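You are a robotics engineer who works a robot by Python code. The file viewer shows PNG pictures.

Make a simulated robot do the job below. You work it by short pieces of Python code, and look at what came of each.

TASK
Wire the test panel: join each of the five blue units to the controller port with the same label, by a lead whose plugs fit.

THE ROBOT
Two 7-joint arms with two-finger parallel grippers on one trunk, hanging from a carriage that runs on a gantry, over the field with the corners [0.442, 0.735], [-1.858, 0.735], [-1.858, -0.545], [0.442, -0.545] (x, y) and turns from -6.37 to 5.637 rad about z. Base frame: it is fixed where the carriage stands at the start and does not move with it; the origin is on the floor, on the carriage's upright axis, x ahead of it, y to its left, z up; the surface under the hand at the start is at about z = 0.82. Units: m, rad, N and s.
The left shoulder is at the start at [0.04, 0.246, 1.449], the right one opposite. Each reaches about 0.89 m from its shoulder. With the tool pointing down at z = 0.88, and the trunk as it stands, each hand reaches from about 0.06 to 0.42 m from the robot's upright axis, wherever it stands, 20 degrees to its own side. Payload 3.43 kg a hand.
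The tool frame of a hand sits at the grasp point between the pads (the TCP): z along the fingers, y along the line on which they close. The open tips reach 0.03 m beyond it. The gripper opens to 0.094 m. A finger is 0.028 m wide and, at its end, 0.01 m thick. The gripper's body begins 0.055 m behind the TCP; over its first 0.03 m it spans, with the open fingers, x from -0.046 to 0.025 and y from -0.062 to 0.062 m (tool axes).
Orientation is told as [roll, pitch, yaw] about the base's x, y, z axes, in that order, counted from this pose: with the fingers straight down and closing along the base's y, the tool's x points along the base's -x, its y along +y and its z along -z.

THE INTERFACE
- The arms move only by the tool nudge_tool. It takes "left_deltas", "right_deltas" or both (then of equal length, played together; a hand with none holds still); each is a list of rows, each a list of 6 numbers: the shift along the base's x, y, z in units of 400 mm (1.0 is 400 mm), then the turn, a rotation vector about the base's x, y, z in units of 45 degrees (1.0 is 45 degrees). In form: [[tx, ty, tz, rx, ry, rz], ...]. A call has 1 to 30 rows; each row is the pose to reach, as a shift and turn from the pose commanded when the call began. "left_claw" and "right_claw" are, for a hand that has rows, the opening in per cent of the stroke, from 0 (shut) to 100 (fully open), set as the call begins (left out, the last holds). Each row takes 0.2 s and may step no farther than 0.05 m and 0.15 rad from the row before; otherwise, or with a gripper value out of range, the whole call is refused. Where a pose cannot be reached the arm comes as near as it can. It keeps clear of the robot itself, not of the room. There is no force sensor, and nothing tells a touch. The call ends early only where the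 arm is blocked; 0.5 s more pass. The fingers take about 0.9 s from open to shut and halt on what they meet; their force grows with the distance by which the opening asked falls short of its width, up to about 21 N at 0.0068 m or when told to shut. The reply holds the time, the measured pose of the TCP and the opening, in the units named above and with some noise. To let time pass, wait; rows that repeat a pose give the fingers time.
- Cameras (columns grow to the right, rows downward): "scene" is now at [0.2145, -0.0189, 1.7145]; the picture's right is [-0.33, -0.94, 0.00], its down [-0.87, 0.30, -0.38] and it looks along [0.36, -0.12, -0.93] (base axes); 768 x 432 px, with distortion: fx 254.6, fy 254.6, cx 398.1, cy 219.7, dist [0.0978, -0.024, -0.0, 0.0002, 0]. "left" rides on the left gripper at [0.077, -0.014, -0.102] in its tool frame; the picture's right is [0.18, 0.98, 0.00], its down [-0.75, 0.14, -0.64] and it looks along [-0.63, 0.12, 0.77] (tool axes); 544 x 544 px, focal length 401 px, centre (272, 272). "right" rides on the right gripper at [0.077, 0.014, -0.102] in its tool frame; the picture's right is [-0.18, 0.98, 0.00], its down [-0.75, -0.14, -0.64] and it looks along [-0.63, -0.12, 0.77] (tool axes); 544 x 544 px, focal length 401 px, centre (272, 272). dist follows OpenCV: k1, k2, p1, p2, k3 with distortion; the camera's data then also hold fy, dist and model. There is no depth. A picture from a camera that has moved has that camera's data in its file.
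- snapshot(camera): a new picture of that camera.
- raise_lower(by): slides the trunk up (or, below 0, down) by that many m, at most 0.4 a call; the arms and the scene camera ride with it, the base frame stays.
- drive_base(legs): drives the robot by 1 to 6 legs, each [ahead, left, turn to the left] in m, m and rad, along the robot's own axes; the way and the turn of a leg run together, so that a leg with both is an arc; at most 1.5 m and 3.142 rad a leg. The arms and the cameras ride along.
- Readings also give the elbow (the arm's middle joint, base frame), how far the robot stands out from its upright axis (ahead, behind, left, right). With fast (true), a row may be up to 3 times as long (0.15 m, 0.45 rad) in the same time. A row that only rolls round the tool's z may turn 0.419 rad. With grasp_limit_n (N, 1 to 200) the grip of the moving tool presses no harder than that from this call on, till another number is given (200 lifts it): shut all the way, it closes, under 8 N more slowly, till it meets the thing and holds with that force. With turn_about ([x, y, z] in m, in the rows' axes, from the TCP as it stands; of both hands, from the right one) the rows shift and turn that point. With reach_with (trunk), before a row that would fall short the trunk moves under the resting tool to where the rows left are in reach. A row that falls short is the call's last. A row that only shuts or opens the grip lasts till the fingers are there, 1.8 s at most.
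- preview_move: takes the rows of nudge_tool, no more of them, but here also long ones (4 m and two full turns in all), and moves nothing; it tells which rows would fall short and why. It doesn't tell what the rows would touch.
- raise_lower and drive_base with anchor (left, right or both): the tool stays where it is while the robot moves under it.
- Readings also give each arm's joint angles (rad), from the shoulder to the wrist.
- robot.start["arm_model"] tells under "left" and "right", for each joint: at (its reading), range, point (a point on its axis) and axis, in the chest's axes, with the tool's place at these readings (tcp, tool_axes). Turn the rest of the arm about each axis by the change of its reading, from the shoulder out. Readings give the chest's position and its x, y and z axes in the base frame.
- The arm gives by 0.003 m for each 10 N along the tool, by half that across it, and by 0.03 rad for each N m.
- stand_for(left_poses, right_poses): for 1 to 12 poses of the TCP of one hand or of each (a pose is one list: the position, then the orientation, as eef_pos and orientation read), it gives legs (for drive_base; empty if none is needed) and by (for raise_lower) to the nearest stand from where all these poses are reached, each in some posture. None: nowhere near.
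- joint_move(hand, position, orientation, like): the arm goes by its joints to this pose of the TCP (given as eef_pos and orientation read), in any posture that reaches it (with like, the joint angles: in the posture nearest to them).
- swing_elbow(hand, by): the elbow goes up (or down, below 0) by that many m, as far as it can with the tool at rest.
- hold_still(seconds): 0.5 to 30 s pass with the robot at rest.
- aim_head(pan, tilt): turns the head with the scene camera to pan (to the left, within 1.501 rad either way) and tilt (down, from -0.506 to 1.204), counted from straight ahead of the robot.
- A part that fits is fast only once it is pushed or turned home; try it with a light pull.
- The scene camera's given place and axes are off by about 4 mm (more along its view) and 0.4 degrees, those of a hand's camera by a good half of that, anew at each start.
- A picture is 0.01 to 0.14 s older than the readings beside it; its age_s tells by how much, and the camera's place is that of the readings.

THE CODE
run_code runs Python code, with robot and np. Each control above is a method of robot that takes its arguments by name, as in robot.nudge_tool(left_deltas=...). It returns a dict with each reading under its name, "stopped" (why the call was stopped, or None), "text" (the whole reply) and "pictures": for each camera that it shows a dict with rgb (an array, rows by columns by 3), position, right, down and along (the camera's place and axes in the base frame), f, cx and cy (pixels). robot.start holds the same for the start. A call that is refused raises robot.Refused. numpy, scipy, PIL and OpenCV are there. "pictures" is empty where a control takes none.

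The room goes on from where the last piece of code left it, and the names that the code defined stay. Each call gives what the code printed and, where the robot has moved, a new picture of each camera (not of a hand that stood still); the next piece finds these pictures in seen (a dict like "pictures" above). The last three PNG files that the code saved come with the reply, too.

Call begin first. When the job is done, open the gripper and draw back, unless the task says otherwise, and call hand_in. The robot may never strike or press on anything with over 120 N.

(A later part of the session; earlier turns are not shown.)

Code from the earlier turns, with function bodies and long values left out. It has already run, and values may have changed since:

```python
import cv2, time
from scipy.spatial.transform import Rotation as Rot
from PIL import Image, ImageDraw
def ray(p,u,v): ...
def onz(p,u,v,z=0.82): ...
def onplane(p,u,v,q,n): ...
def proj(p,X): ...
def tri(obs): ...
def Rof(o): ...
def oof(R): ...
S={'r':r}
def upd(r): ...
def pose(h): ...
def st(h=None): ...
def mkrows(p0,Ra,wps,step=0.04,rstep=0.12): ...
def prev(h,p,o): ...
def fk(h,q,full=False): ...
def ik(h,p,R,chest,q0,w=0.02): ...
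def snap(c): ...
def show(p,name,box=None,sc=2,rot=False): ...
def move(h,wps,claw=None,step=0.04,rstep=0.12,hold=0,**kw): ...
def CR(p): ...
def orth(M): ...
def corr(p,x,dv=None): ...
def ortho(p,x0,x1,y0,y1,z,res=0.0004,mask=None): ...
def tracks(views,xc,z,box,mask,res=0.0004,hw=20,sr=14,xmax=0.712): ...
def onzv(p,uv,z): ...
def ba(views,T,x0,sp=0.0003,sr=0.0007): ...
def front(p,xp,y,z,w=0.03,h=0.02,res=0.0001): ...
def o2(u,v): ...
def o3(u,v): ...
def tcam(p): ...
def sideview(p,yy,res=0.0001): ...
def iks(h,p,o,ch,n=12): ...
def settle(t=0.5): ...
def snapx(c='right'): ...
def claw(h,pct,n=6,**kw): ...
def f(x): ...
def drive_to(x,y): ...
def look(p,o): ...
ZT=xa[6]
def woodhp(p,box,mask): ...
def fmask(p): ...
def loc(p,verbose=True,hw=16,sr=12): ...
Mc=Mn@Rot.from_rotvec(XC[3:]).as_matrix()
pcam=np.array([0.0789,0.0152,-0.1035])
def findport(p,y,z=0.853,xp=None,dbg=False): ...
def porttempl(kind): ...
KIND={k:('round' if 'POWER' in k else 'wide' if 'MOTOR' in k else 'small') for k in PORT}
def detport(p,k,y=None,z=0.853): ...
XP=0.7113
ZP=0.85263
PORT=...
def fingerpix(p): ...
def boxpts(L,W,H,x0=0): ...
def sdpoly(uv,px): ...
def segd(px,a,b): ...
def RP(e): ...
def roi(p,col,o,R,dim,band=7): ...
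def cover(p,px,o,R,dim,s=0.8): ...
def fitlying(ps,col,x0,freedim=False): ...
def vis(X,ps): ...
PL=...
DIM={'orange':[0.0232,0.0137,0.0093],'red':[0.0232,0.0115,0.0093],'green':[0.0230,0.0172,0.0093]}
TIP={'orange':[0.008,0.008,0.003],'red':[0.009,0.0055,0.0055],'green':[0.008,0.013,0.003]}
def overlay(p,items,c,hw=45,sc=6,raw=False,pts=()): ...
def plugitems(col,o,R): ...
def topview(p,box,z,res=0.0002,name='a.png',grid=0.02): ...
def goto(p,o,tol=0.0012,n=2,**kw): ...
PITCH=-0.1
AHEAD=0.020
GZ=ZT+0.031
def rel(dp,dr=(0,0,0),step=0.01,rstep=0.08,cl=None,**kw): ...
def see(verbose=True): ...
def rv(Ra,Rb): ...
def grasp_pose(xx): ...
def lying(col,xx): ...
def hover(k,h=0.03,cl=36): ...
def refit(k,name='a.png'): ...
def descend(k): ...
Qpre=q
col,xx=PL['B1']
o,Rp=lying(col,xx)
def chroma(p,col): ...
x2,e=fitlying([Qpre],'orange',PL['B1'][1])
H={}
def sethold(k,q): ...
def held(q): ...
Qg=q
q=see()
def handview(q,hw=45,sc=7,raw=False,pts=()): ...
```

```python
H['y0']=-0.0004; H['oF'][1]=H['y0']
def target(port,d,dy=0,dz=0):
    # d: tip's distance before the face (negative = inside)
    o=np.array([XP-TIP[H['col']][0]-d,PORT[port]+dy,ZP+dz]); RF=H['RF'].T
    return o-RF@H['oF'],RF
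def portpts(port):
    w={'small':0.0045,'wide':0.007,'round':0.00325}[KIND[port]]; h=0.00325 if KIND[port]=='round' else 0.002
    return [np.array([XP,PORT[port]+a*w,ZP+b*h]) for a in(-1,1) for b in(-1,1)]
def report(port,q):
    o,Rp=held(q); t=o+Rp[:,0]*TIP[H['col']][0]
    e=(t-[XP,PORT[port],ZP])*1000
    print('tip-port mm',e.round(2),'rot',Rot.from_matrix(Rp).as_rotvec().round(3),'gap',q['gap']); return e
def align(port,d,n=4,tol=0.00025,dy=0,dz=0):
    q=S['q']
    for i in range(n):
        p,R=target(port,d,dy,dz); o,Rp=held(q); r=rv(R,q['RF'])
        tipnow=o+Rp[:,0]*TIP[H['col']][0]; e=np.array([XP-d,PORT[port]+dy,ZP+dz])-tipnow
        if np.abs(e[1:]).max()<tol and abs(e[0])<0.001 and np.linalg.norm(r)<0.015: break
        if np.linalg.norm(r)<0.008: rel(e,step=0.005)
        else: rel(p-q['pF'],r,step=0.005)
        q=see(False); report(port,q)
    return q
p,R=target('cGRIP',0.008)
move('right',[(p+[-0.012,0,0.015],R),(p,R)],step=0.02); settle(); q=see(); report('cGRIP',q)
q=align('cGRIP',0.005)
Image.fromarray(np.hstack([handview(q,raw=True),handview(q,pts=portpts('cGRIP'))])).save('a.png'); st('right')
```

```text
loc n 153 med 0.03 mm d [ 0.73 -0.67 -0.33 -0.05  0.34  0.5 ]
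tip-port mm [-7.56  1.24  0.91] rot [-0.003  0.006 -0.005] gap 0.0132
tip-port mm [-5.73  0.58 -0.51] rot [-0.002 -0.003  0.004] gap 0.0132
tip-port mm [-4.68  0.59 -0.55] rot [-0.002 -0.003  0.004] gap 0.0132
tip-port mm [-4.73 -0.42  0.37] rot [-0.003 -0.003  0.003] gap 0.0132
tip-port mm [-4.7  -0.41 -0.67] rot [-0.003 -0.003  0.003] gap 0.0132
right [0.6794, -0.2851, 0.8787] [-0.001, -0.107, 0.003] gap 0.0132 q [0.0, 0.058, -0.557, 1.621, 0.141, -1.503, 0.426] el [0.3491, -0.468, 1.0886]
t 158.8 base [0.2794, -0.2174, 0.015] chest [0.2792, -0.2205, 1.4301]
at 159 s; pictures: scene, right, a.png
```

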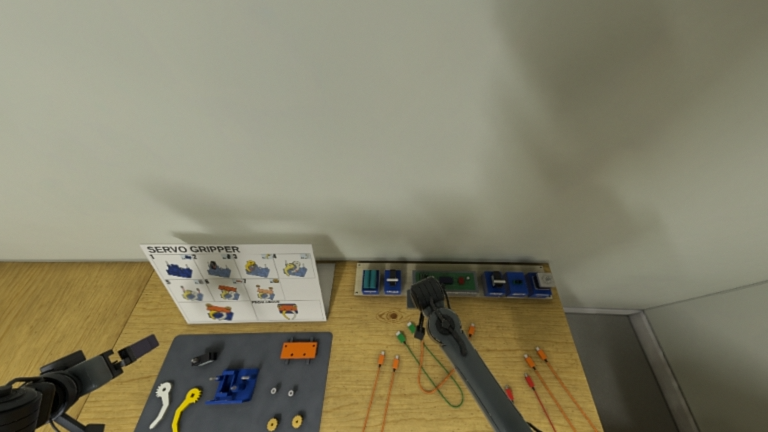

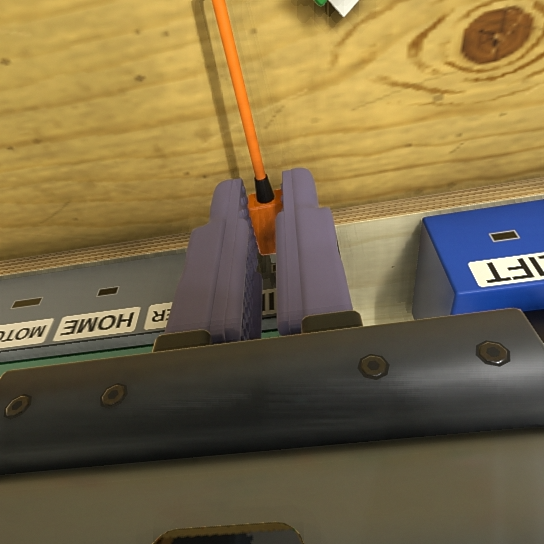

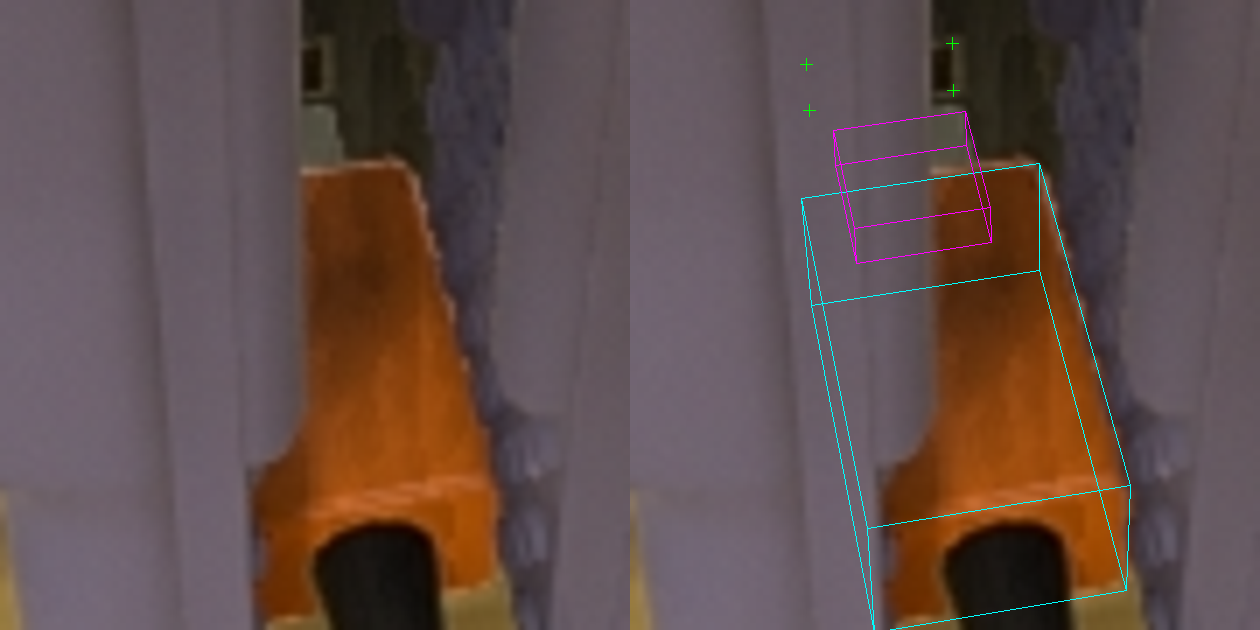

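```python
rel([0.003,0,0.001],step=0.002); q=see(False); report('cGRIP',q); a=handview(q,raw=True,sc=5)
rel([0.005,0,0],step=0.001); q=see(False); report('cGRIP',q)
Image.fromarray(np.hstack([a,handview(q,raw=True,sc=5),handview(q,sc=5,pts=portpts('cGRIP'))])[:,:1300]).save('a.png'); st('right')
```

```text
tip-port mm [-2.32 -0.34  0.77] rot [-0.003 -0.003  0.003] gap 0.0132
tip-port mm [ 0.97 -1.1  -0.23] rot [-0.002  0.     0.004] gap 0.0132
right [0.6848, -0.2863, 0.8791] [-0.002, -0.101, 0.003] gap 0.0132 q [0.012, 0.047, -0.541, 1.606, 0.134, -1.506, 0.415] el [0.3497, -0.4643, 1.0915]
t 161.6 base [0.2794, -0.2174, 0.015] chest [0.2789, -0.2204, 1.4301]
at 162 s; pictures: scene, right, a.png
```

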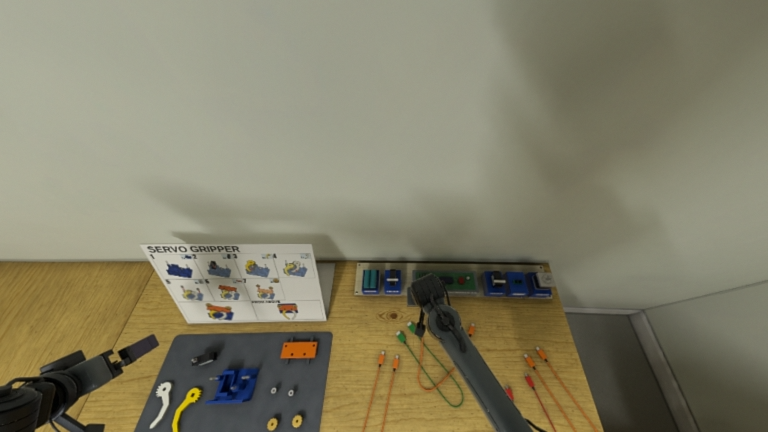

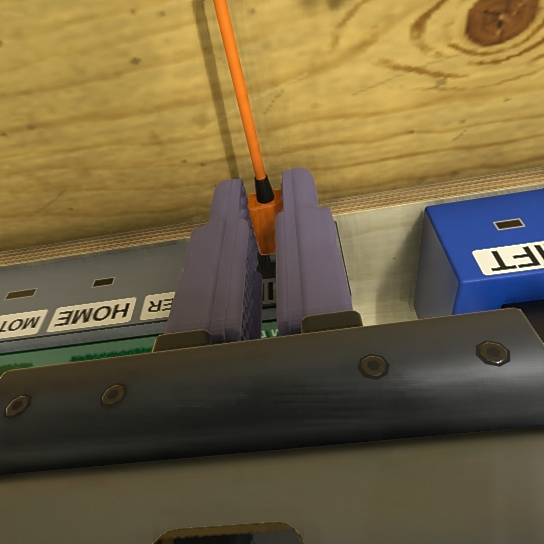

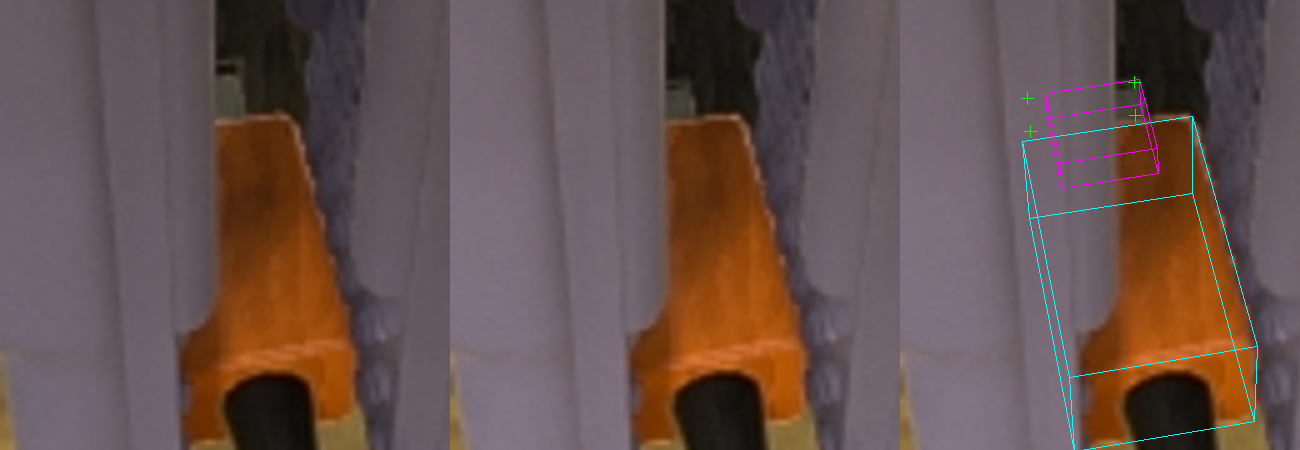

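```python
rel([0.0,0.001,0.0]); q=see(False); report('cGRIP',q); a=handview(q,raw=True,sc=5)
rel([0.003,0,0],step=0.001); q=see(False); report('cGRIP',q)
Image.fromarray(np.hstack([a,handview(q,raw=True,sc=5),handview(q,sc=5,pts=portpts('cGRIP'))])[:,:1300]).save('a.png'); st('right')
```

```text
tip-port mm [ 1.39 -0.87 -0.35] rot [-0.004  0.003  0.002] gap 0.0132
tip-port mm [ 2.68 -0.19 -0.29] rot [-0.004  0.005  0.003] gap 0.0132
right [0.687, -0.2856, 0.8794] [-0.004, -0.099, 0.004] gap 0.0132 q [0.023, 0.042, -0.543, 1.595, 0.134, -1.51, 0.417] el [0.3538, -0.4646, 1.0916]
t 164.0 base [0.2794, -0.2174, 0.015] chest [0.2786, -0.2206, 1.4301]
at 164 s; pictures: scene, a.png
```

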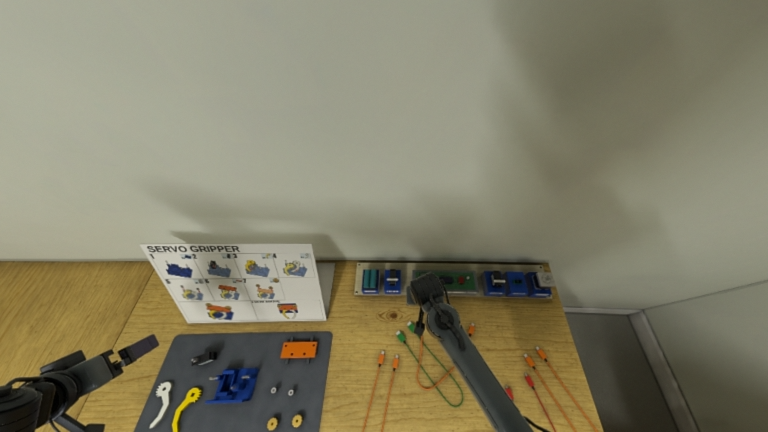

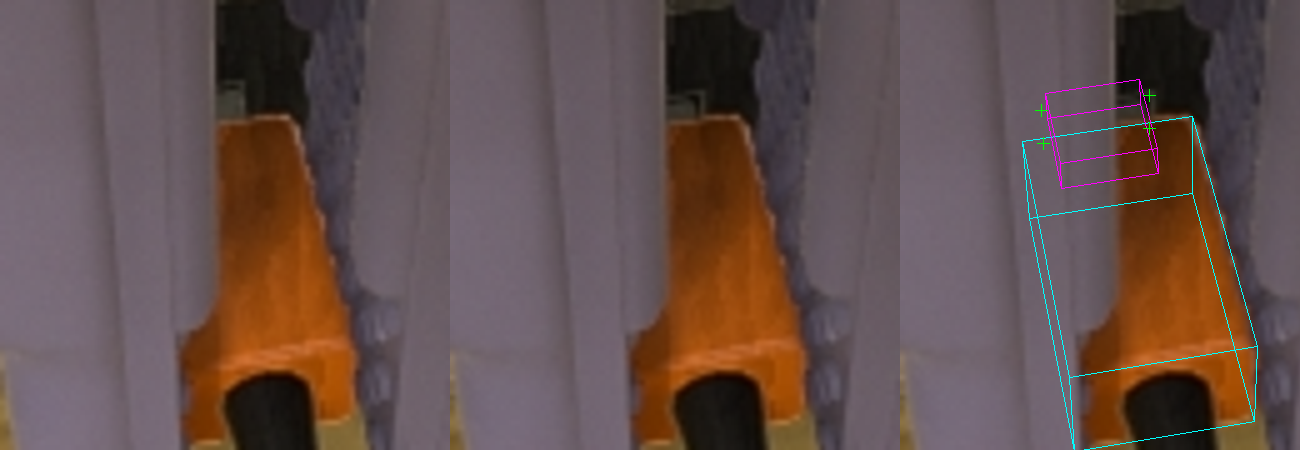

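```python
ims=[]
for i in range(3):
    rel([0.002,0,0],step=0.001); q=see(False); e=report('cGRIP',q); ims.append(handview(q,raw=True,sc=4)); print(S['r']['chest position'])
Image.fromarray(np.hstack(ims)).save('a.png'); st('right')
```

```text
tip-port mm [ 3.71  0.04 -0.35] rot [-0.005  0.008  0.003] gap 0.0132
[0.2786, -0.2211, 1.4302]
tip-port mm [ 6.07  0.2  -0.35] rot [-0.005  0.007  0.003] gap 0.0132
[0.2787, -0.2211, 1.4302]
tip-port mm [ 7.92  0.16 -0.4 ] rot [-0.004  0.007  0.005] gap 0.0132
[0.2787, -0.2209, 1.4302]
right [0.6923, -0.2855, 0.8794] [-0.004, -0.097, 0.006] gap 0.0132 q [0.035, 0.033, -0.532, 1.58, 0.129, -1.51, 0.41] el [0.3581, -0.4608, 1.0926]
t 167.3 base [0.2794, -0.2174, 0.015] chest [0.2787, -0.2209, 1.4302]
at 167 s; pictures: scene, right, a.png
```

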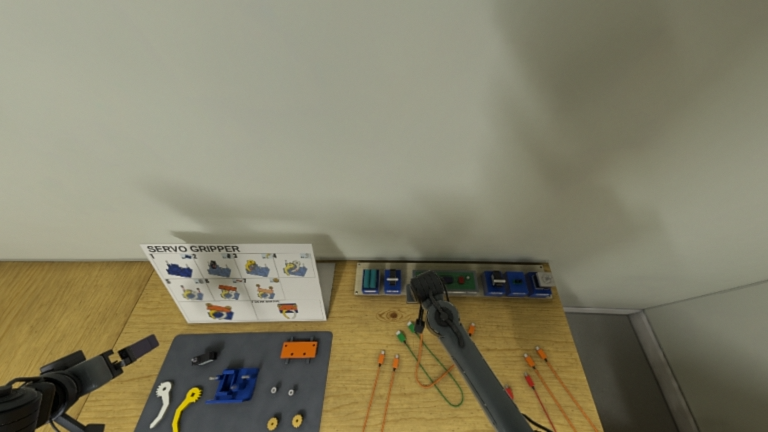

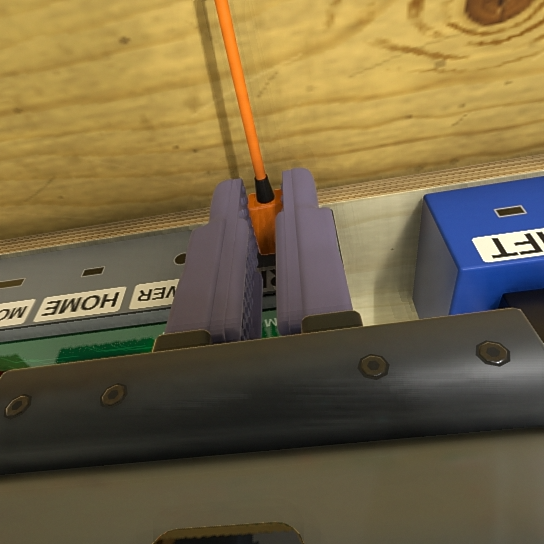

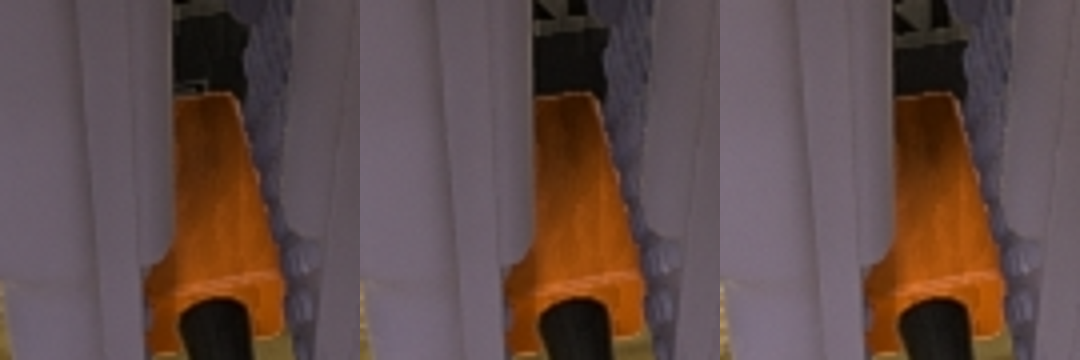

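```python
def slip(q):
    # image shift of the plug's rear (strain relief) since the grasp, in mm along the plug
    o,Rp=H['oF'],H['RF']; tc=dict(position=pcam,right=Mc[:,0],down=Mc[:,1],along=Mc[:,2],f=401.1,cx=272,cy=272)
    c=o-Rp[:,0]*DIM[H['col']][0]; u,v=proj(tc,c).astype(int); g=lambda im:cv2.resize(np.log(im.astype(np.float32).max(2)+10),None,fx=4,fy=4,interpolation=cv2.INTER_CUBIC)
    t=g(H['img'][v-5:v+11,u-9:u+9]); w=g(q['rgb'][v-17:v+23,u-15:u+15]); m=cv2.matchTemplate(w,t,cv2.TM_CCOEFF_NORMED); a,b=np.unravel_index(m.argmax(),m.shape)
    dv=a/4-12; per=(proj(tc,c+Rp[:,0]*0.001)-proj(tc,c))[1]; return round(dv/per,2),round(b/4-6,2),round(float(m.max()),2)
print(slip(q))
for d in (0.002,0.001,-0.003,-0.003,-0.002):
    rel([d,0,0],step=0.001); q=see(False); print(d,end=' '); e=report('cGRIP',q); print('   slip',slip(q))
```

```text
(np.float64(0.0), np.float64(-0.25), 0.99)
0.002 tip-port mm [ 7.97  0.15 -0.45] rot [-0.005  0.011  0.005] gap 0.0132
   slip (np.float64(0.0), np.float64(-0.25), 0.99)
0.001 tip-port mm [ 7.99  0.16 -0.47] rot [-0.005  0.013  0.005] gap 0.0132
   slip (np.float64(0.0), np.float64(-0.25), 0.99)
-0.003 tip-port mm [ 7.99  0.17 -0.42] rot [-0.004  0.007  0.004] gap 0.0132
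   slip (np.float64(0.0), np.float64(0.0), 0.99)
-0.003 tip-port mm [ 7.99  0.16 -0.35] rot [-0.002  0.001  0.003] gap 0.0132
   slip (np.float64(0.0), np.float64(0.0), 0.99)
-0.002 tip-port mm [ 7.99  0.15 -0.32] rot [-0.002 -0.003  0.003] gap 0.0132
   slip (np.float64(0.0), np.float64(-0.25), 0.99)
at 173 s; pictures: scene
```

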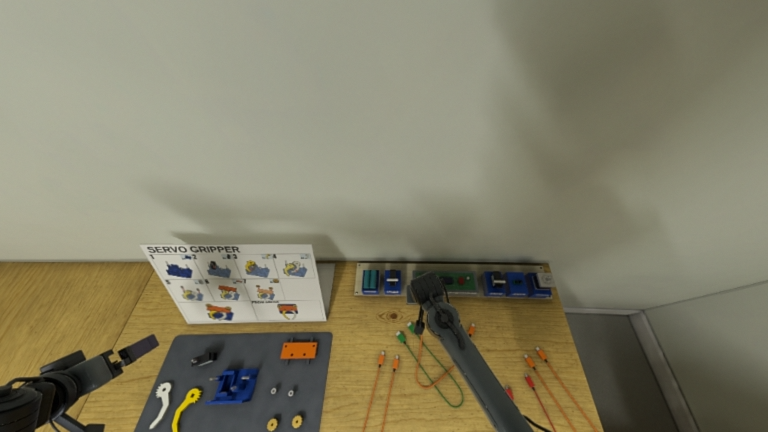

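```python
def seated(port,col,q,name='a.png'):
    o=np.array([XP,PORT[port],ZP]); Image.fromarray(overlay(q,plugitems(col,o,np.eye(3))[:1],o-[0.008,0,0],hw=60,sc=6)).save(name)
def release():
    g=S['r']['right_finger_gap']; claw('right',int(round((g+0.011)/0.094*100)),n=6); 
    rel([-0.002,0,0.03],step=0.01); rel([-0.012,0,0.005],cl=45); return see()
rel([0.001,0,0]); q=release(); seated('cGRIP','orange',q); st('right')
```

```text
loc n 180 med 0.03 mm d [-0.31 -0.83  0.19 -0.82 -0.13  1.67]
right [0.6784, -0.2829, 0.915] [-0.002, -0.103, 0.003] gap 0.0418 q [0.005, 0.073, -0.571, 1.724, 0.148, -1.604, 0.435] el [0.3525, -0.4734, 1.0905]
t 178.6 base [0.2794, -0.2174, 0.015] chest [0.2788, -0.2211, 1.4294]
at 179 s; pictures: scene, right, a.png
```

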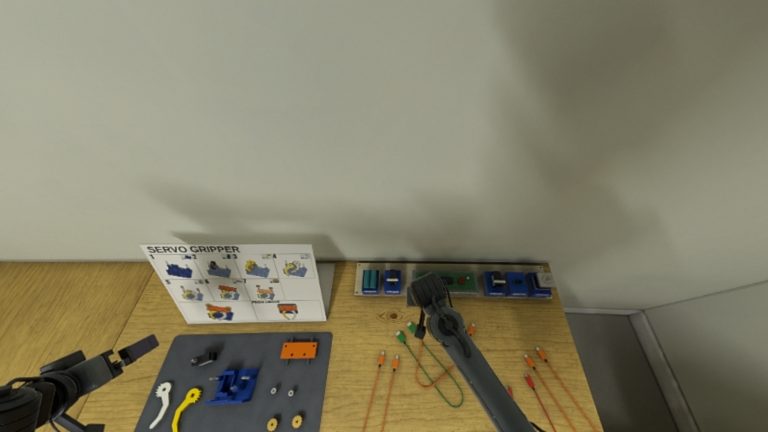

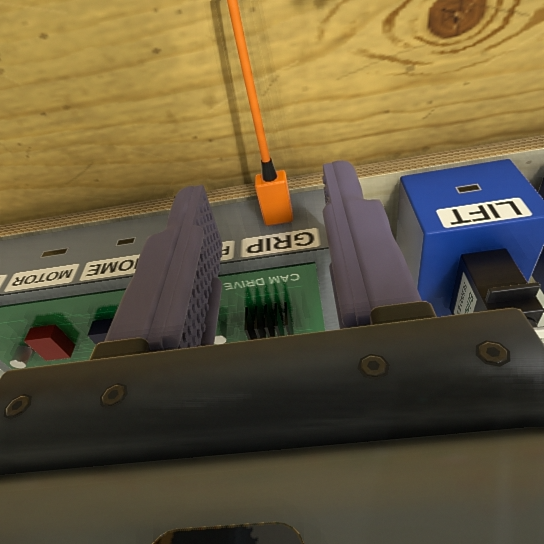

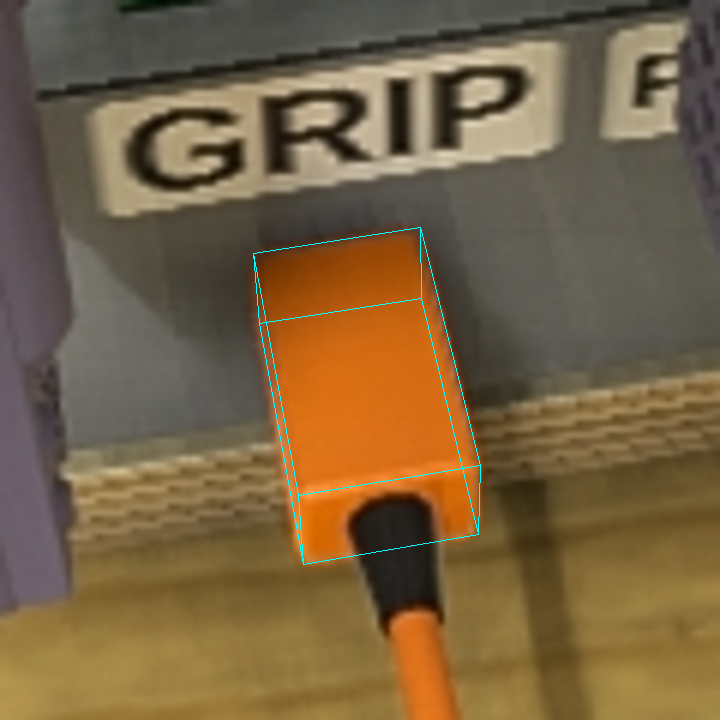

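```python
def findplugs(q,col,box):
    res=0.0003; z=ZT+0.006
    im,m,xs,ys=ortho(q,*box,z,res,fmask(q)); c=(chroma(dict(rgb=im),col)>0.5)&(m>0)
    c=cv2.morphologyEx(c.astype(np.uint8),cv2.MORPH_OPEN,cv2.getStructuringElement(cv2.MORPH_ELLIPSE,(27,27)))
    n,lab,stt,cen=cv2.connectedComponentsWithStats(c); out=[]
    g=im.astype(np.float32).max(2)
    for i in range(1,n):
        if stt[i,4]*res*res<1.5e-4: continue
        C=np.array([xs[int(cen[i,1])],ys[int(cen[i,0])]]); best=None
        for a in np.arange(-np.pi,np.pi,0.04):
            d=np.array([np.cos(a),np.sin(a)]); P=C-np.outer(np.linspace(0.016,0.023,8),d)
            I=np.clip(((xs[0]-P[:,0])/res).astype(int),0,len(xs)-1);J=np.clip(((ys[0]-P[:,1])/res).astype(int),0,len(ys)-1)
            s=np.where(m[I,J]>0,g[I,J],200).mean()
            if best is None or s<best[0]: best=(s,a,d)
        x0=np.r_[C+best[2]*0.0116,best[1]]
        try: xx,e=fitlying([q],col,x0)
        except Exception as ex: xx,e=x0,9
        out.append((xx,e)); print(col,xx,'rms %.2f'%e,'dark',round(best[0]))
    return out
move('right',[([0.64,-0.33,0.94],[0,PITCH,0])]); settle()
drive_to(0.28,-0.36)
move('right',[([0.61,-0.44,0.91],[0,PITCH,0])],claw=70); settle(); q=see()
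F=findplugs(q,'orange',(0.53,0.68,-0.52,-0.36))
```

```text
loc n 324 med 0.03 mm d [-0.71 -0.1  -0.04  0.67  0.62  0.54]
orange [ 0.6199 -0.4487 -0.4196] rms 0.13 dark 45
at 184 s; pictures: scene, right, left
```

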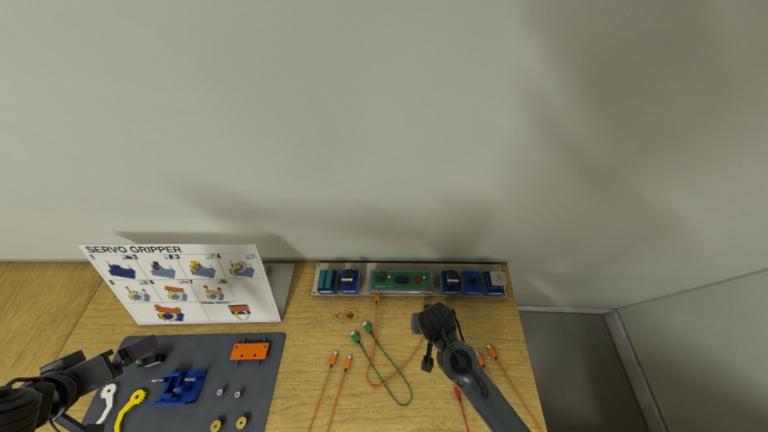

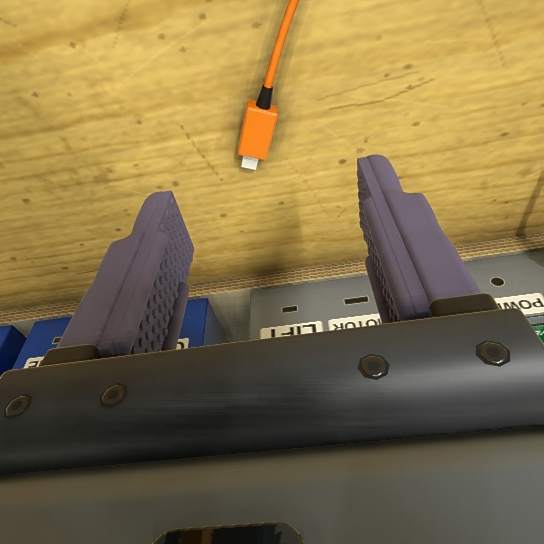

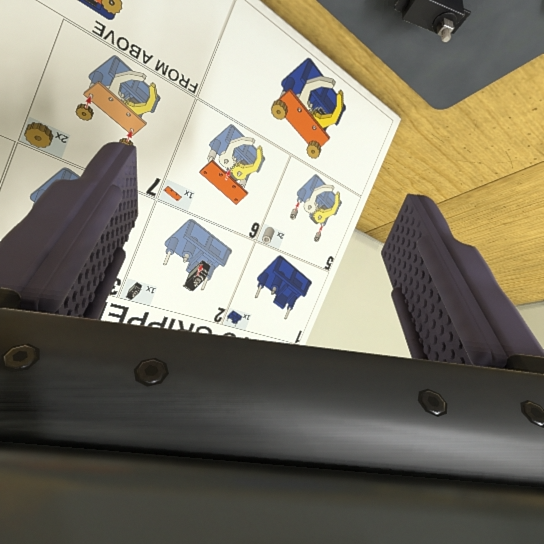

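```python
def descend(k):
    q=S['q']; g,R=grasp_pose(PL[k][1]); rel(g+[0,0,0.005]-q['pF'],rv(R,q['RF']))
    q=see(); rel(g-q['pF'],step=0.003); q=see(); print('grasp err',(q['pF']-g)*1000,rv(q['RF'],R))
    x2,e=fitlying([q],*PL[k]); print('plug moved',(x2-PL[k][1]).round(4))
    o,Rp=lying(*PL[k]); S['pre']=overlay(q,plugitems(PL[k][0],o,Rp),o-0.006*Rp[:,0],hw=45,sc=4)
    return q
def grab(k,lift=0.04):
    claw('right',0,n=8); settle(); q=see(); sethold(k,q); a=handview(q,sc=4)
    rel([0,0,lift],step=0.01); q=see(); print('gap',q['gap'],'slip',slip(q))
    Image.fromarray(np.hstack([S['pre'],a,handview(q,sc=4)])).save('b.png'); return q
PL['B2']=('orange',F[0][0]); q=hover('B2'); q=descend('B2'); q=grab('B2')
```

```text
loc n 264 med 0.03 mm d [ 0.05  0.23  0.02  0.4  -0.89 -1.32]
B2 fit [ 0.6198 -0.4488 -0.4316] moved [-0.     -0.0001 -0.012 ] rms 0.113 to go [  0.2415   0.9319 -29.8087] [ 0.0012 -0.0019 -0.011 ]
loc n 165 med 0.03 mm d [ 0.25 -0.3   0.28 -0.07 -0.76  0.36]
loc n 150 med 0.03 mm d [-0.92 -0.22  0.23  1.12 -0.7  -0.24]
grasp err [0.2368 0.347  0.1085] [-0.0014  0.0022  0.0021]
plug moved [ 0.     -0.0001 -0.0006]
loc n 181 med 0.03 mm d [-0.93 -0.14  0.17  1.1  -0.76 -0.19]
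in hand [-17.2248  -0.3682  28.2482]
loc n 333 med 0.03 mm d [ 1.02  0.22 -0.13 -0.68 -0.48 -0.55]
gap 0.0131 slip (np.float64(0.0), np.float64(0.0), 1.0)
at 193 s; pictures: scene, right, a.png, b.png
```

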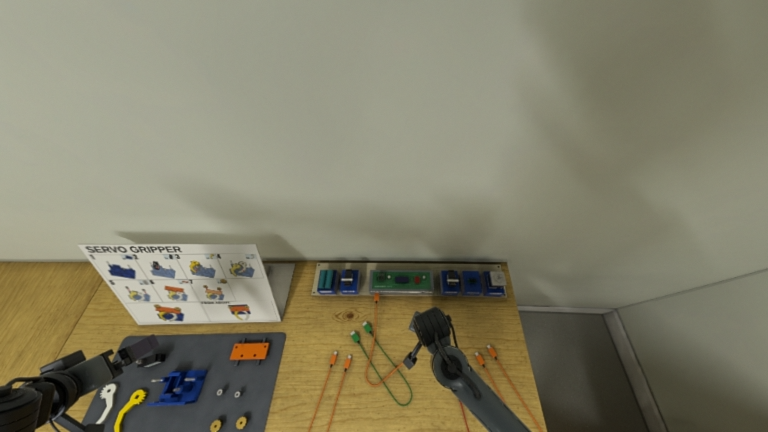

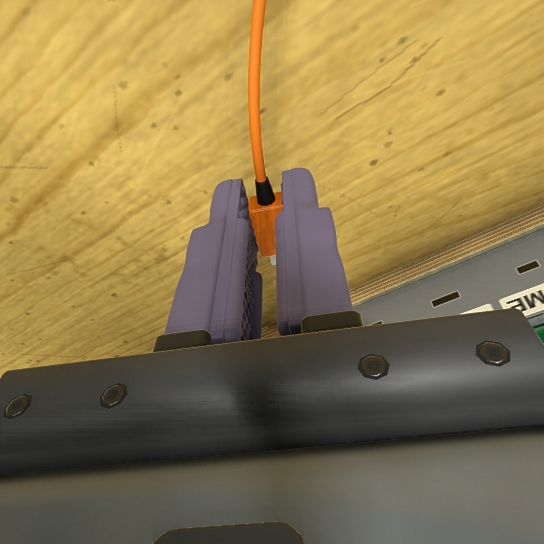

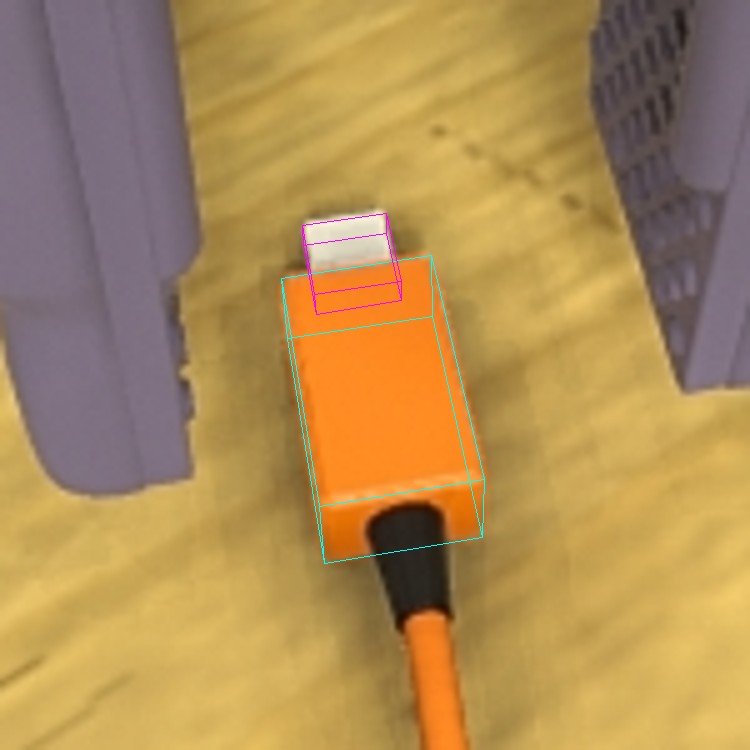

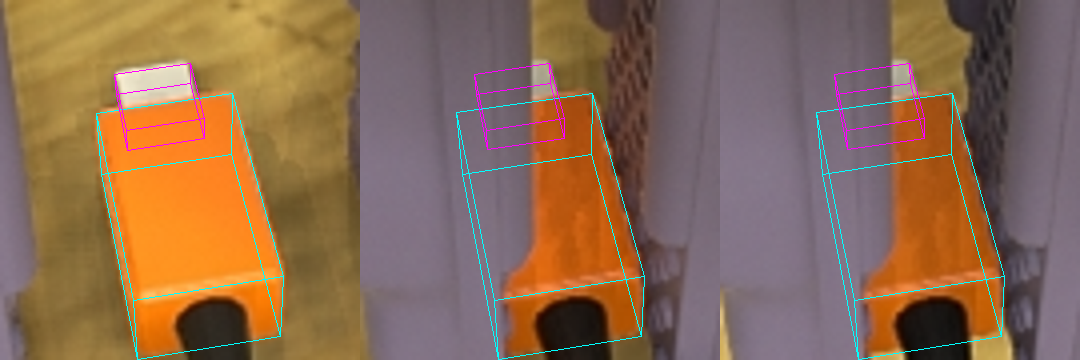

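```python
OFFY,OFFZ=0.15,-0.3
def approach(port,via=(),step=0.02,dzv=0.015):
    p,R=target(port,0.008,OFFY/1000,OFFZ/1000)
    move('right',list(via)+[(p+[-0.012,0,dzv],R),(p,R)],step=step); settle(); q=see(); report(port,q); print('slip',slip(q))
    q=align(port,0.003,n=4,tol=0.00055,dy=OFFY/1000,dz=OFFZ/1000)
    Image.fromarray(np.hstack([handview(q,raw=True,sc=6),handview(q,sc=6,pts=portpts(port))])).save('a.png'); return q
def insert(port,maxlag=7.0):
    q=S['q']; e=report(port,q); cmd=e[0]; TL=TIP[H['col']][0]*1000; stall=0; sl=0
    for i in range(16):
        cy=cz=0
        if e[0]<2.0:
            if abs(e[1]-OFFY)>0.55: cy=-np.clip(e[1]-OFFY,-1,1)*0.8
            if abs(e[2]-OFFZ)>0.55: cz=-np.clip(e[2]-OFFZ,-1,1)*0.8
        dx=2.0 if not(cy or cz) else 1.0
        if cmd+dx-e[0]>maxlag: print('lag limit'); break
        rel(np.array([dx,cy,cz])/1000,step=0.001); cmd+=dx; q=see(False); print('cmd %.1f'%cmd,end=' '); e2=report(port,q); s_=slip(q); sl=s_[0]
        if abs(sl)>0.3: print('  slip',s_)
        stall=stall+1 if e2[0]-e[0]<0.25 else 0; e=e2
        if abs(sl)>1.0: print('slipped'); break
        if e[0]+sl>TL-0.6 and stall>=1: break
    S['cmd']=cmd; S['e']=e
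    ok=e[0]+sl>TL-0.6; print('HOME' if ok else 'NOT HOME',e[0]+sl); return ok
def pulltest(port):
    back=S['cmd']-S['e'][0]+1.5
    rel([-back/1000,0,0],step=0.001); q=see(False); print('pull',end=' '); e=report(port,q)
    rel([0.0015,0,0]); return e[0]>S['e'][0]-0.3
q=approach('uGRIP'); ok=insert('uGRIP')
if ok and pulltest('uGRIP'):
    q=release(); seated('uGRIP','orange',q,'b.png')
```

```text
loc n 176 med 0.03 mm d [-0.56  0.71 -0.48 -0.61 -0.17 -0.85]
tip-port mm [-8.84  0.28 -0.06] rot [ 0.001 -0.001 -0.007] gap 0.0131
slip (np.float64(0.0), np.float64(0.0), 0.98)
tip-port mm [-2.89  0.36 -1.07] rot [ 0.001 -0.001 -0.008] gap 0.0131
tip-port mm [-2.94  0.32 -0.18] rot [ 0.001 -0.001 -0.008] gap 0.0131
tip-port mm [-2.94  0.32 -0.18] rot [ 0.001 -0.001 -0.008] gap 0.0131
cmd -0.9 tip-port mm [-1.48  0.34 -0.33] rot [ 0.001 -0.001 -0.008] gap 0.0131
cmd 1.1 tip-port mm [-0.05 -0.51 -0.55] rot [0.001 0.    0.001] gap 0.0131
cmd 2.1 tip-port mm [ 0.75  0.11 -0.59] rot [0.001 0.002 0.001] gap 0.0131
cmd 4.1 tip-port mm [ 2.05  0.34 -0.59] rot [-0.001  0.006 -0.001] gap 0.0131
cmd 6.1 tip-port mm [ 2.64  0.28 -0.59] rot [0.    0.007 0.001] gap 0.0131
cmd 8.1 tip-port mm [ 3.22  0.27 -0.58] rot [0.    0.011 0.001] gap 0.0131
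cmd 10.1 tip-port mm [ 3.8   0.29 -0.6 ] rot [-0.001  0.014  0.001] gap 0.0131
lag limit
NOT HOME 3.804962059842598
at 205 s; pictures: scene, right, a.png
```

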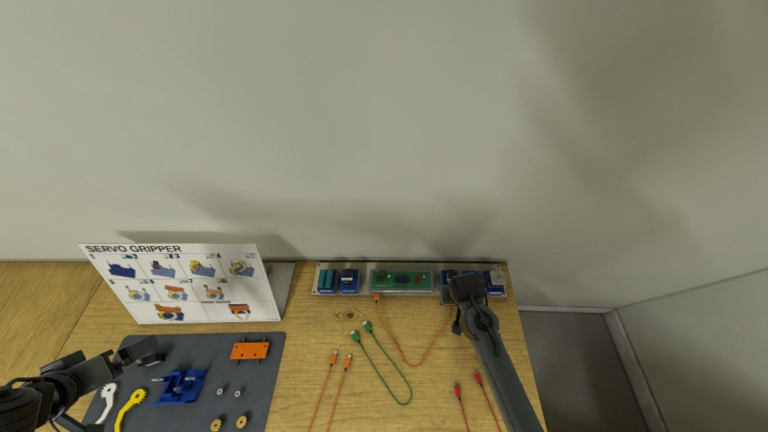

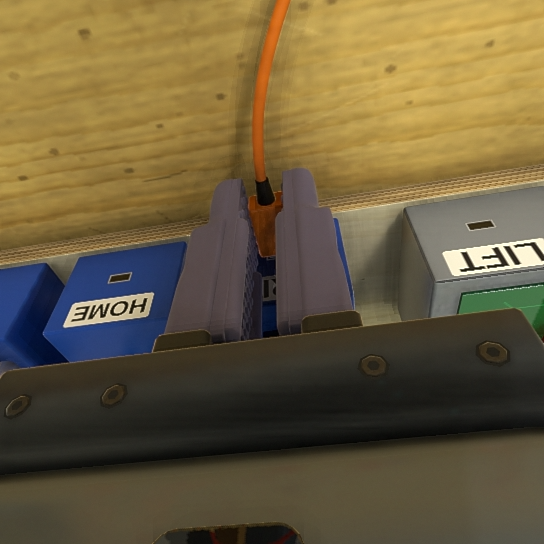

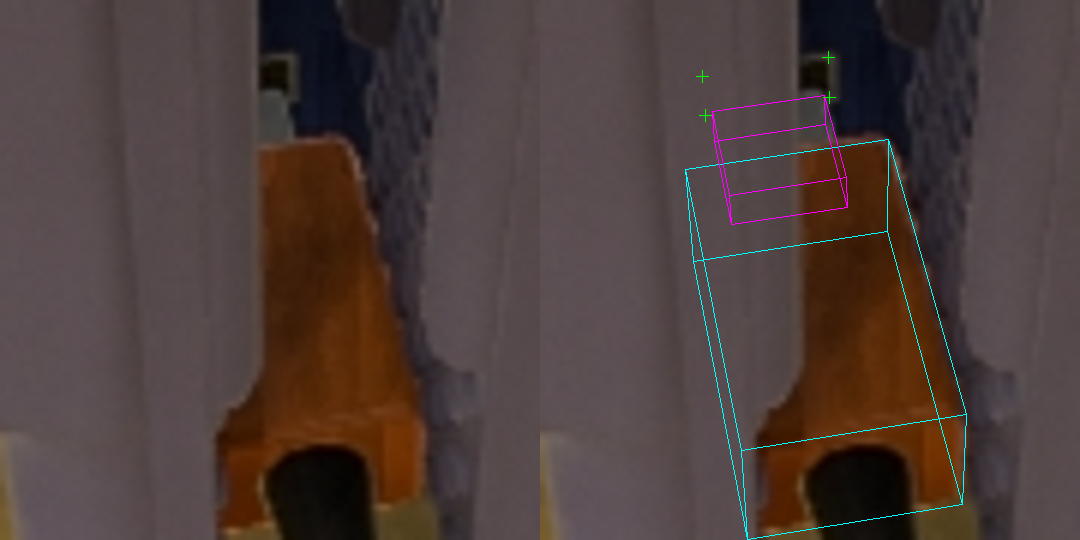

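```python
rel([0,0,0.001]); q=see(False); report('uGRIP',q); print(slip(q),S['r']['chest position'])
rel([0.001,0,0]); q=see(False); report('uGRIP',q); print(slip(q),S['r']['chest position']); S['cmd']+=1
Image.fromarray(np.hstack([handview(q,raw=True,sc=6),handview(q,sc=6,pts=portpts('uGRIP'))])).save('a.png')
```

```text
tip-port mm [ 3.83  0.28 -0.61] rot [-0.001  0.016  0.001] gap 0.0131
(np.float64(0.0), np.float64(-0.25), 0.98) [0.2776, -0.362, 1.4301]
tip-port mm [ 5.46  0.27 -0.54] rot [-0.     0.014  0.001] gap 0.0131
(np.float64(0.0), np.float64(-0.25), 0.98) [0.2778, -0.362, 1.43]
at 207 s; pictures: scene, a.png
```

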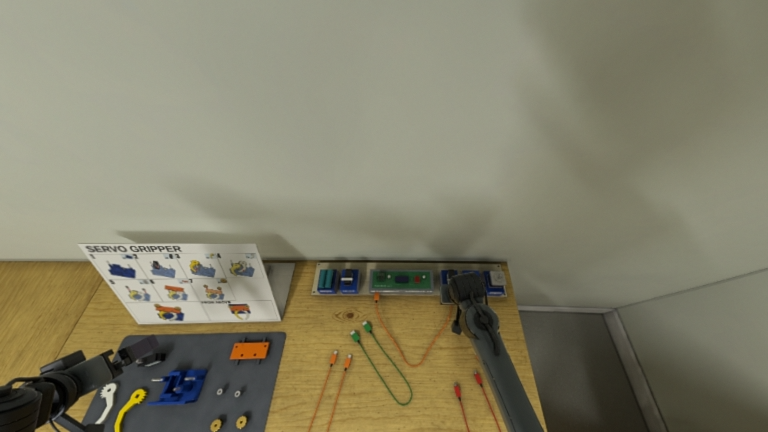

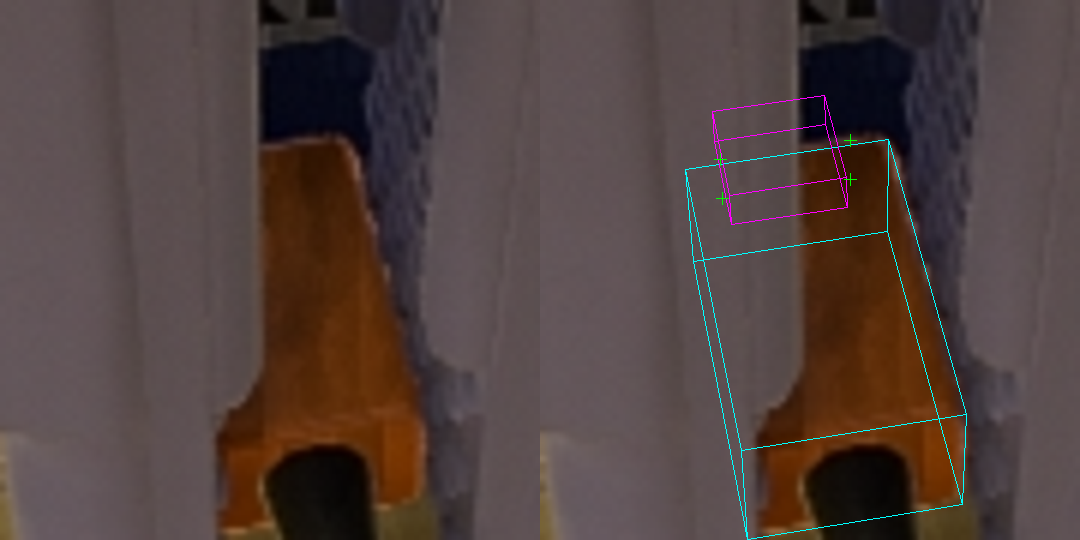

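```python
def insert(port,maxlag=8.6,resume=False):
    q=S['q']; e=report(port,q); cmd=S['cmd'] if resume else e[0]; TL=TIP[H['col']][0]*1000; stall=0; sl=0
    for i in range(16):
        cy=cz=0
        if e[0]<2.0:
            if abs(e[1]-OFFY)>0.55: cy=-np.clip(e[1]-OFFY,-1,1)*0.8
            if abs(e[2]-OFFZ)>0.55: cz=-np.clip(e[2]-OFFZ,-1,1)*0.8
        dx=2.0 if not(cy or cz) else 1.0
        if cmd+dx-e[0]>(maxlag if e[0]>1.8 else 5.0): print('lag limit'); break
        rel(np.array([dx,cy,cz])/1000,step=0.001); cmd+=dx; q=see(False); print('cmd %.1f'%cmd,end=' '); e2=report(port,q); s_=slip(q); sl=s_[0]
        if abs(sl)>0.3: print('  slip',s_)
        stall=stall+1 if e2[0]-e[0]<0.25 else 0; e=e2
        if abs(sl)>1.0: print('slipped'); break
        if e[0]+sl>TL-0.6 and stall>=1: break
    S['cmd']=cmd; S['e']=e
    ok=e[0]+sl>TL-0.6; print('HOME' if ok else 'NOT HOME',e[0]+sl); return ok
ok=insert('uGRIP',resume=True)
if ok and pulltest('uGRIP'):
    q=release(); seated('uGRIP','orange',q,'b.png')
```

```text
tip-port mm [ 5.46  0.27 -0.54] rot [-0.     0.014  0.001] gap 0.0131
cmd 13.1 tip-port mm [ 7.36  0.26 -0.57] rot [-0.     0.013  0.001] gap 0.0131
cmd 15.1 tip-port mm [ 7.84  0.26 -0.61] rot [-0.     0.016  0.001] gap 0.0131
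lag limit
HOME 7.835744091513996
pull tip-port mm [ 7.86  0.26 -0.46] rot [ 0.001 -0.001  0.   ] gap 0.0131
loc n 194 med 0.03 mm d [-0.47 -0.79 -0.51  1.17 -0.34 -0.37]
at 218 s; pictures: scene, right, b.png
```

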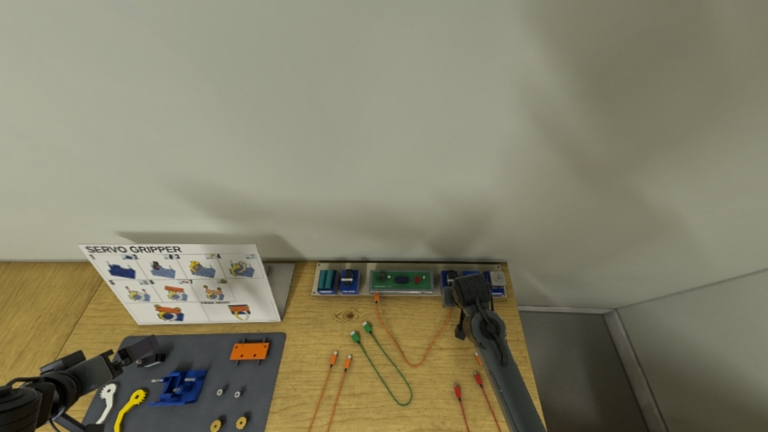

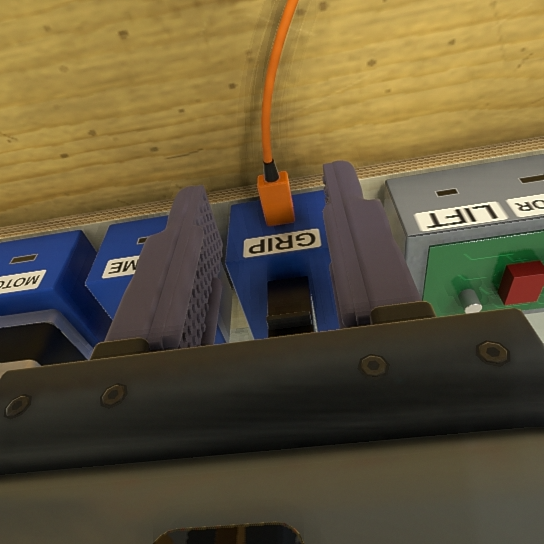

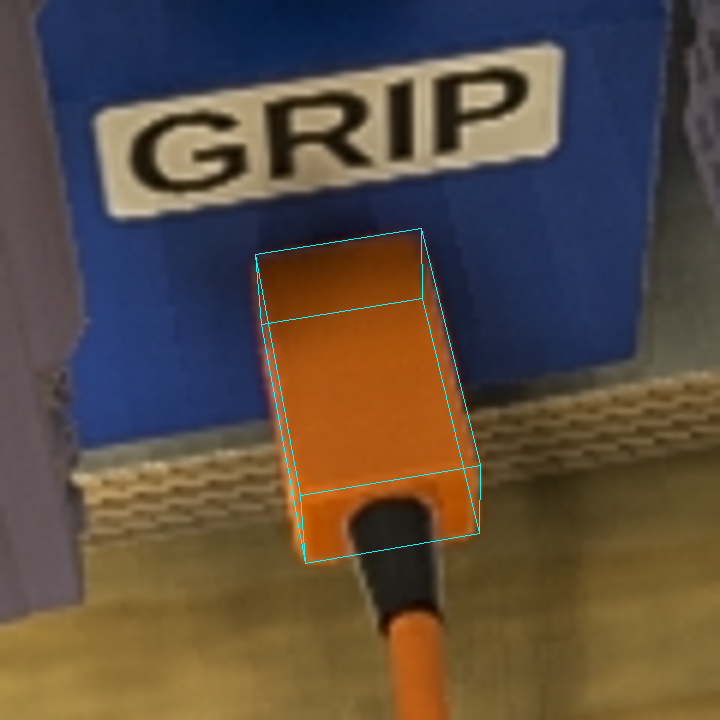

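```python
move('right',[([0.63,-0.54,0.95],[0,PITCH,0])],claw=70); settle()
drive_to(0.28,-0.45)
move('right',[([0.55,-0.62,0.91],[0,PITCH,0.45])]); settle(); q=see()
F=findplugs(q,'orange',(0.48,0.62,-0.70,-0.54)); F2=findplugs(q,'red',(0.42,0.62,-0.70,-0.48))
```

```text
loc n 384 med 0.05 mm d [-1.    0.06  0.54 -1.29  0.09 -1.25]
orange [ 0.5614 -0.633   0.4676] rms 0.12 dark 48
orange [ 0.5413 -0.5942  0.4683] rms 0.19 dark 35
orange [ 0.4947 -0.5803  0.4282] rms 0.34 dark 194
at 223 s; pictures: scene, right, left
```

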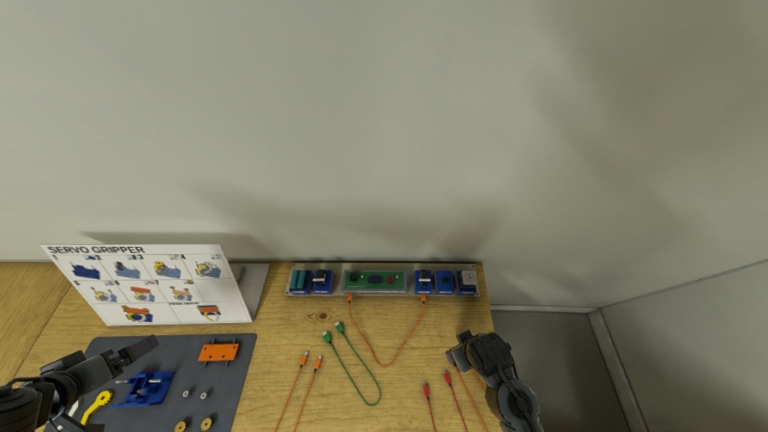

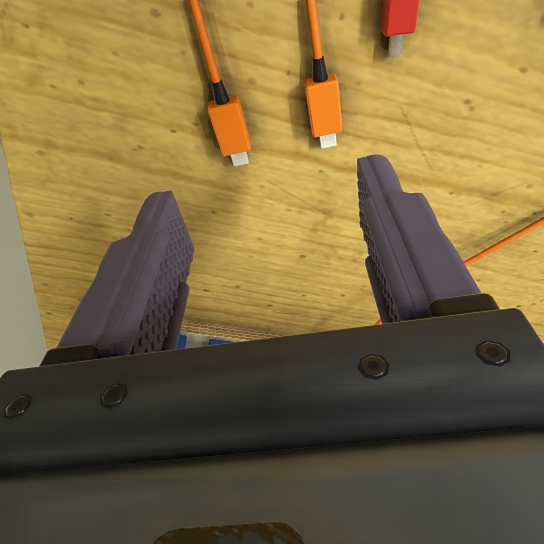

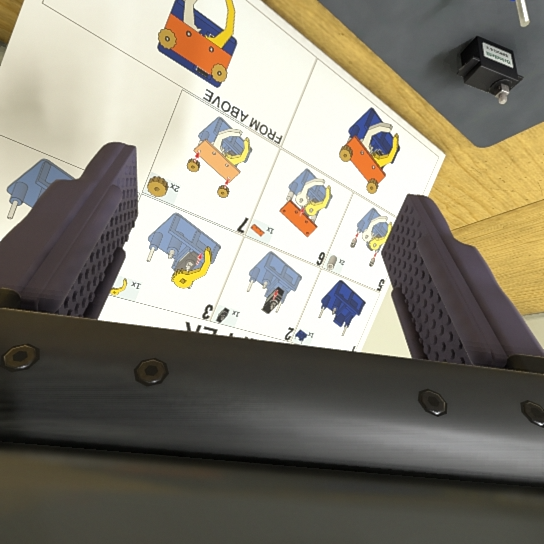

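```python
PL['C2']=('orange',F[0][0]); PL['C1']=('orange',F[1][0])
q=hover('C2'); q=descend('C2'); q=grab('C2')
```

```text
loc n 241 med 0.05 mm d [-1.07  1.28  0.   -1.18 -2.81  0.1 ]
C2 fit [ 0.5613 -0.6329  0.4697] moved [-0.0001  0.0001  0.0021] rms 0.125 to go [ -0.0292  -1.3207 -28.8083] [0.0056 0.0068 0.0046]
loc n 169 med 0.06 mm d [-0.57 -0.01  0.88 -0.66 -1.03 -1.57]
loc n 157 med 0.05 mm d [-0.71  1.02  0.22  0.21 -0.79 -0.99]
grasp err [-0.0807  0.7232 -0.1094] [0.0032 0.0022 0.004 ]
plug moved [-0.0002  0.0003  0.0122]
loc n 180 med 0.05 mm d [-0.71  1.01  0.26  0.21 -0.84 -0.96]
in hand [-17.0433  -0.8569  28.0131]
loc n 284 med 0.05 mm d [-0.37  0.71  0.03 -0.55 -1.11 -2.46]
gap 0.013 slip (np.float64(-0.11), np.float64(0.0), 0.98)
at 231 s; pictures: scene, right, a.png, b.png
```

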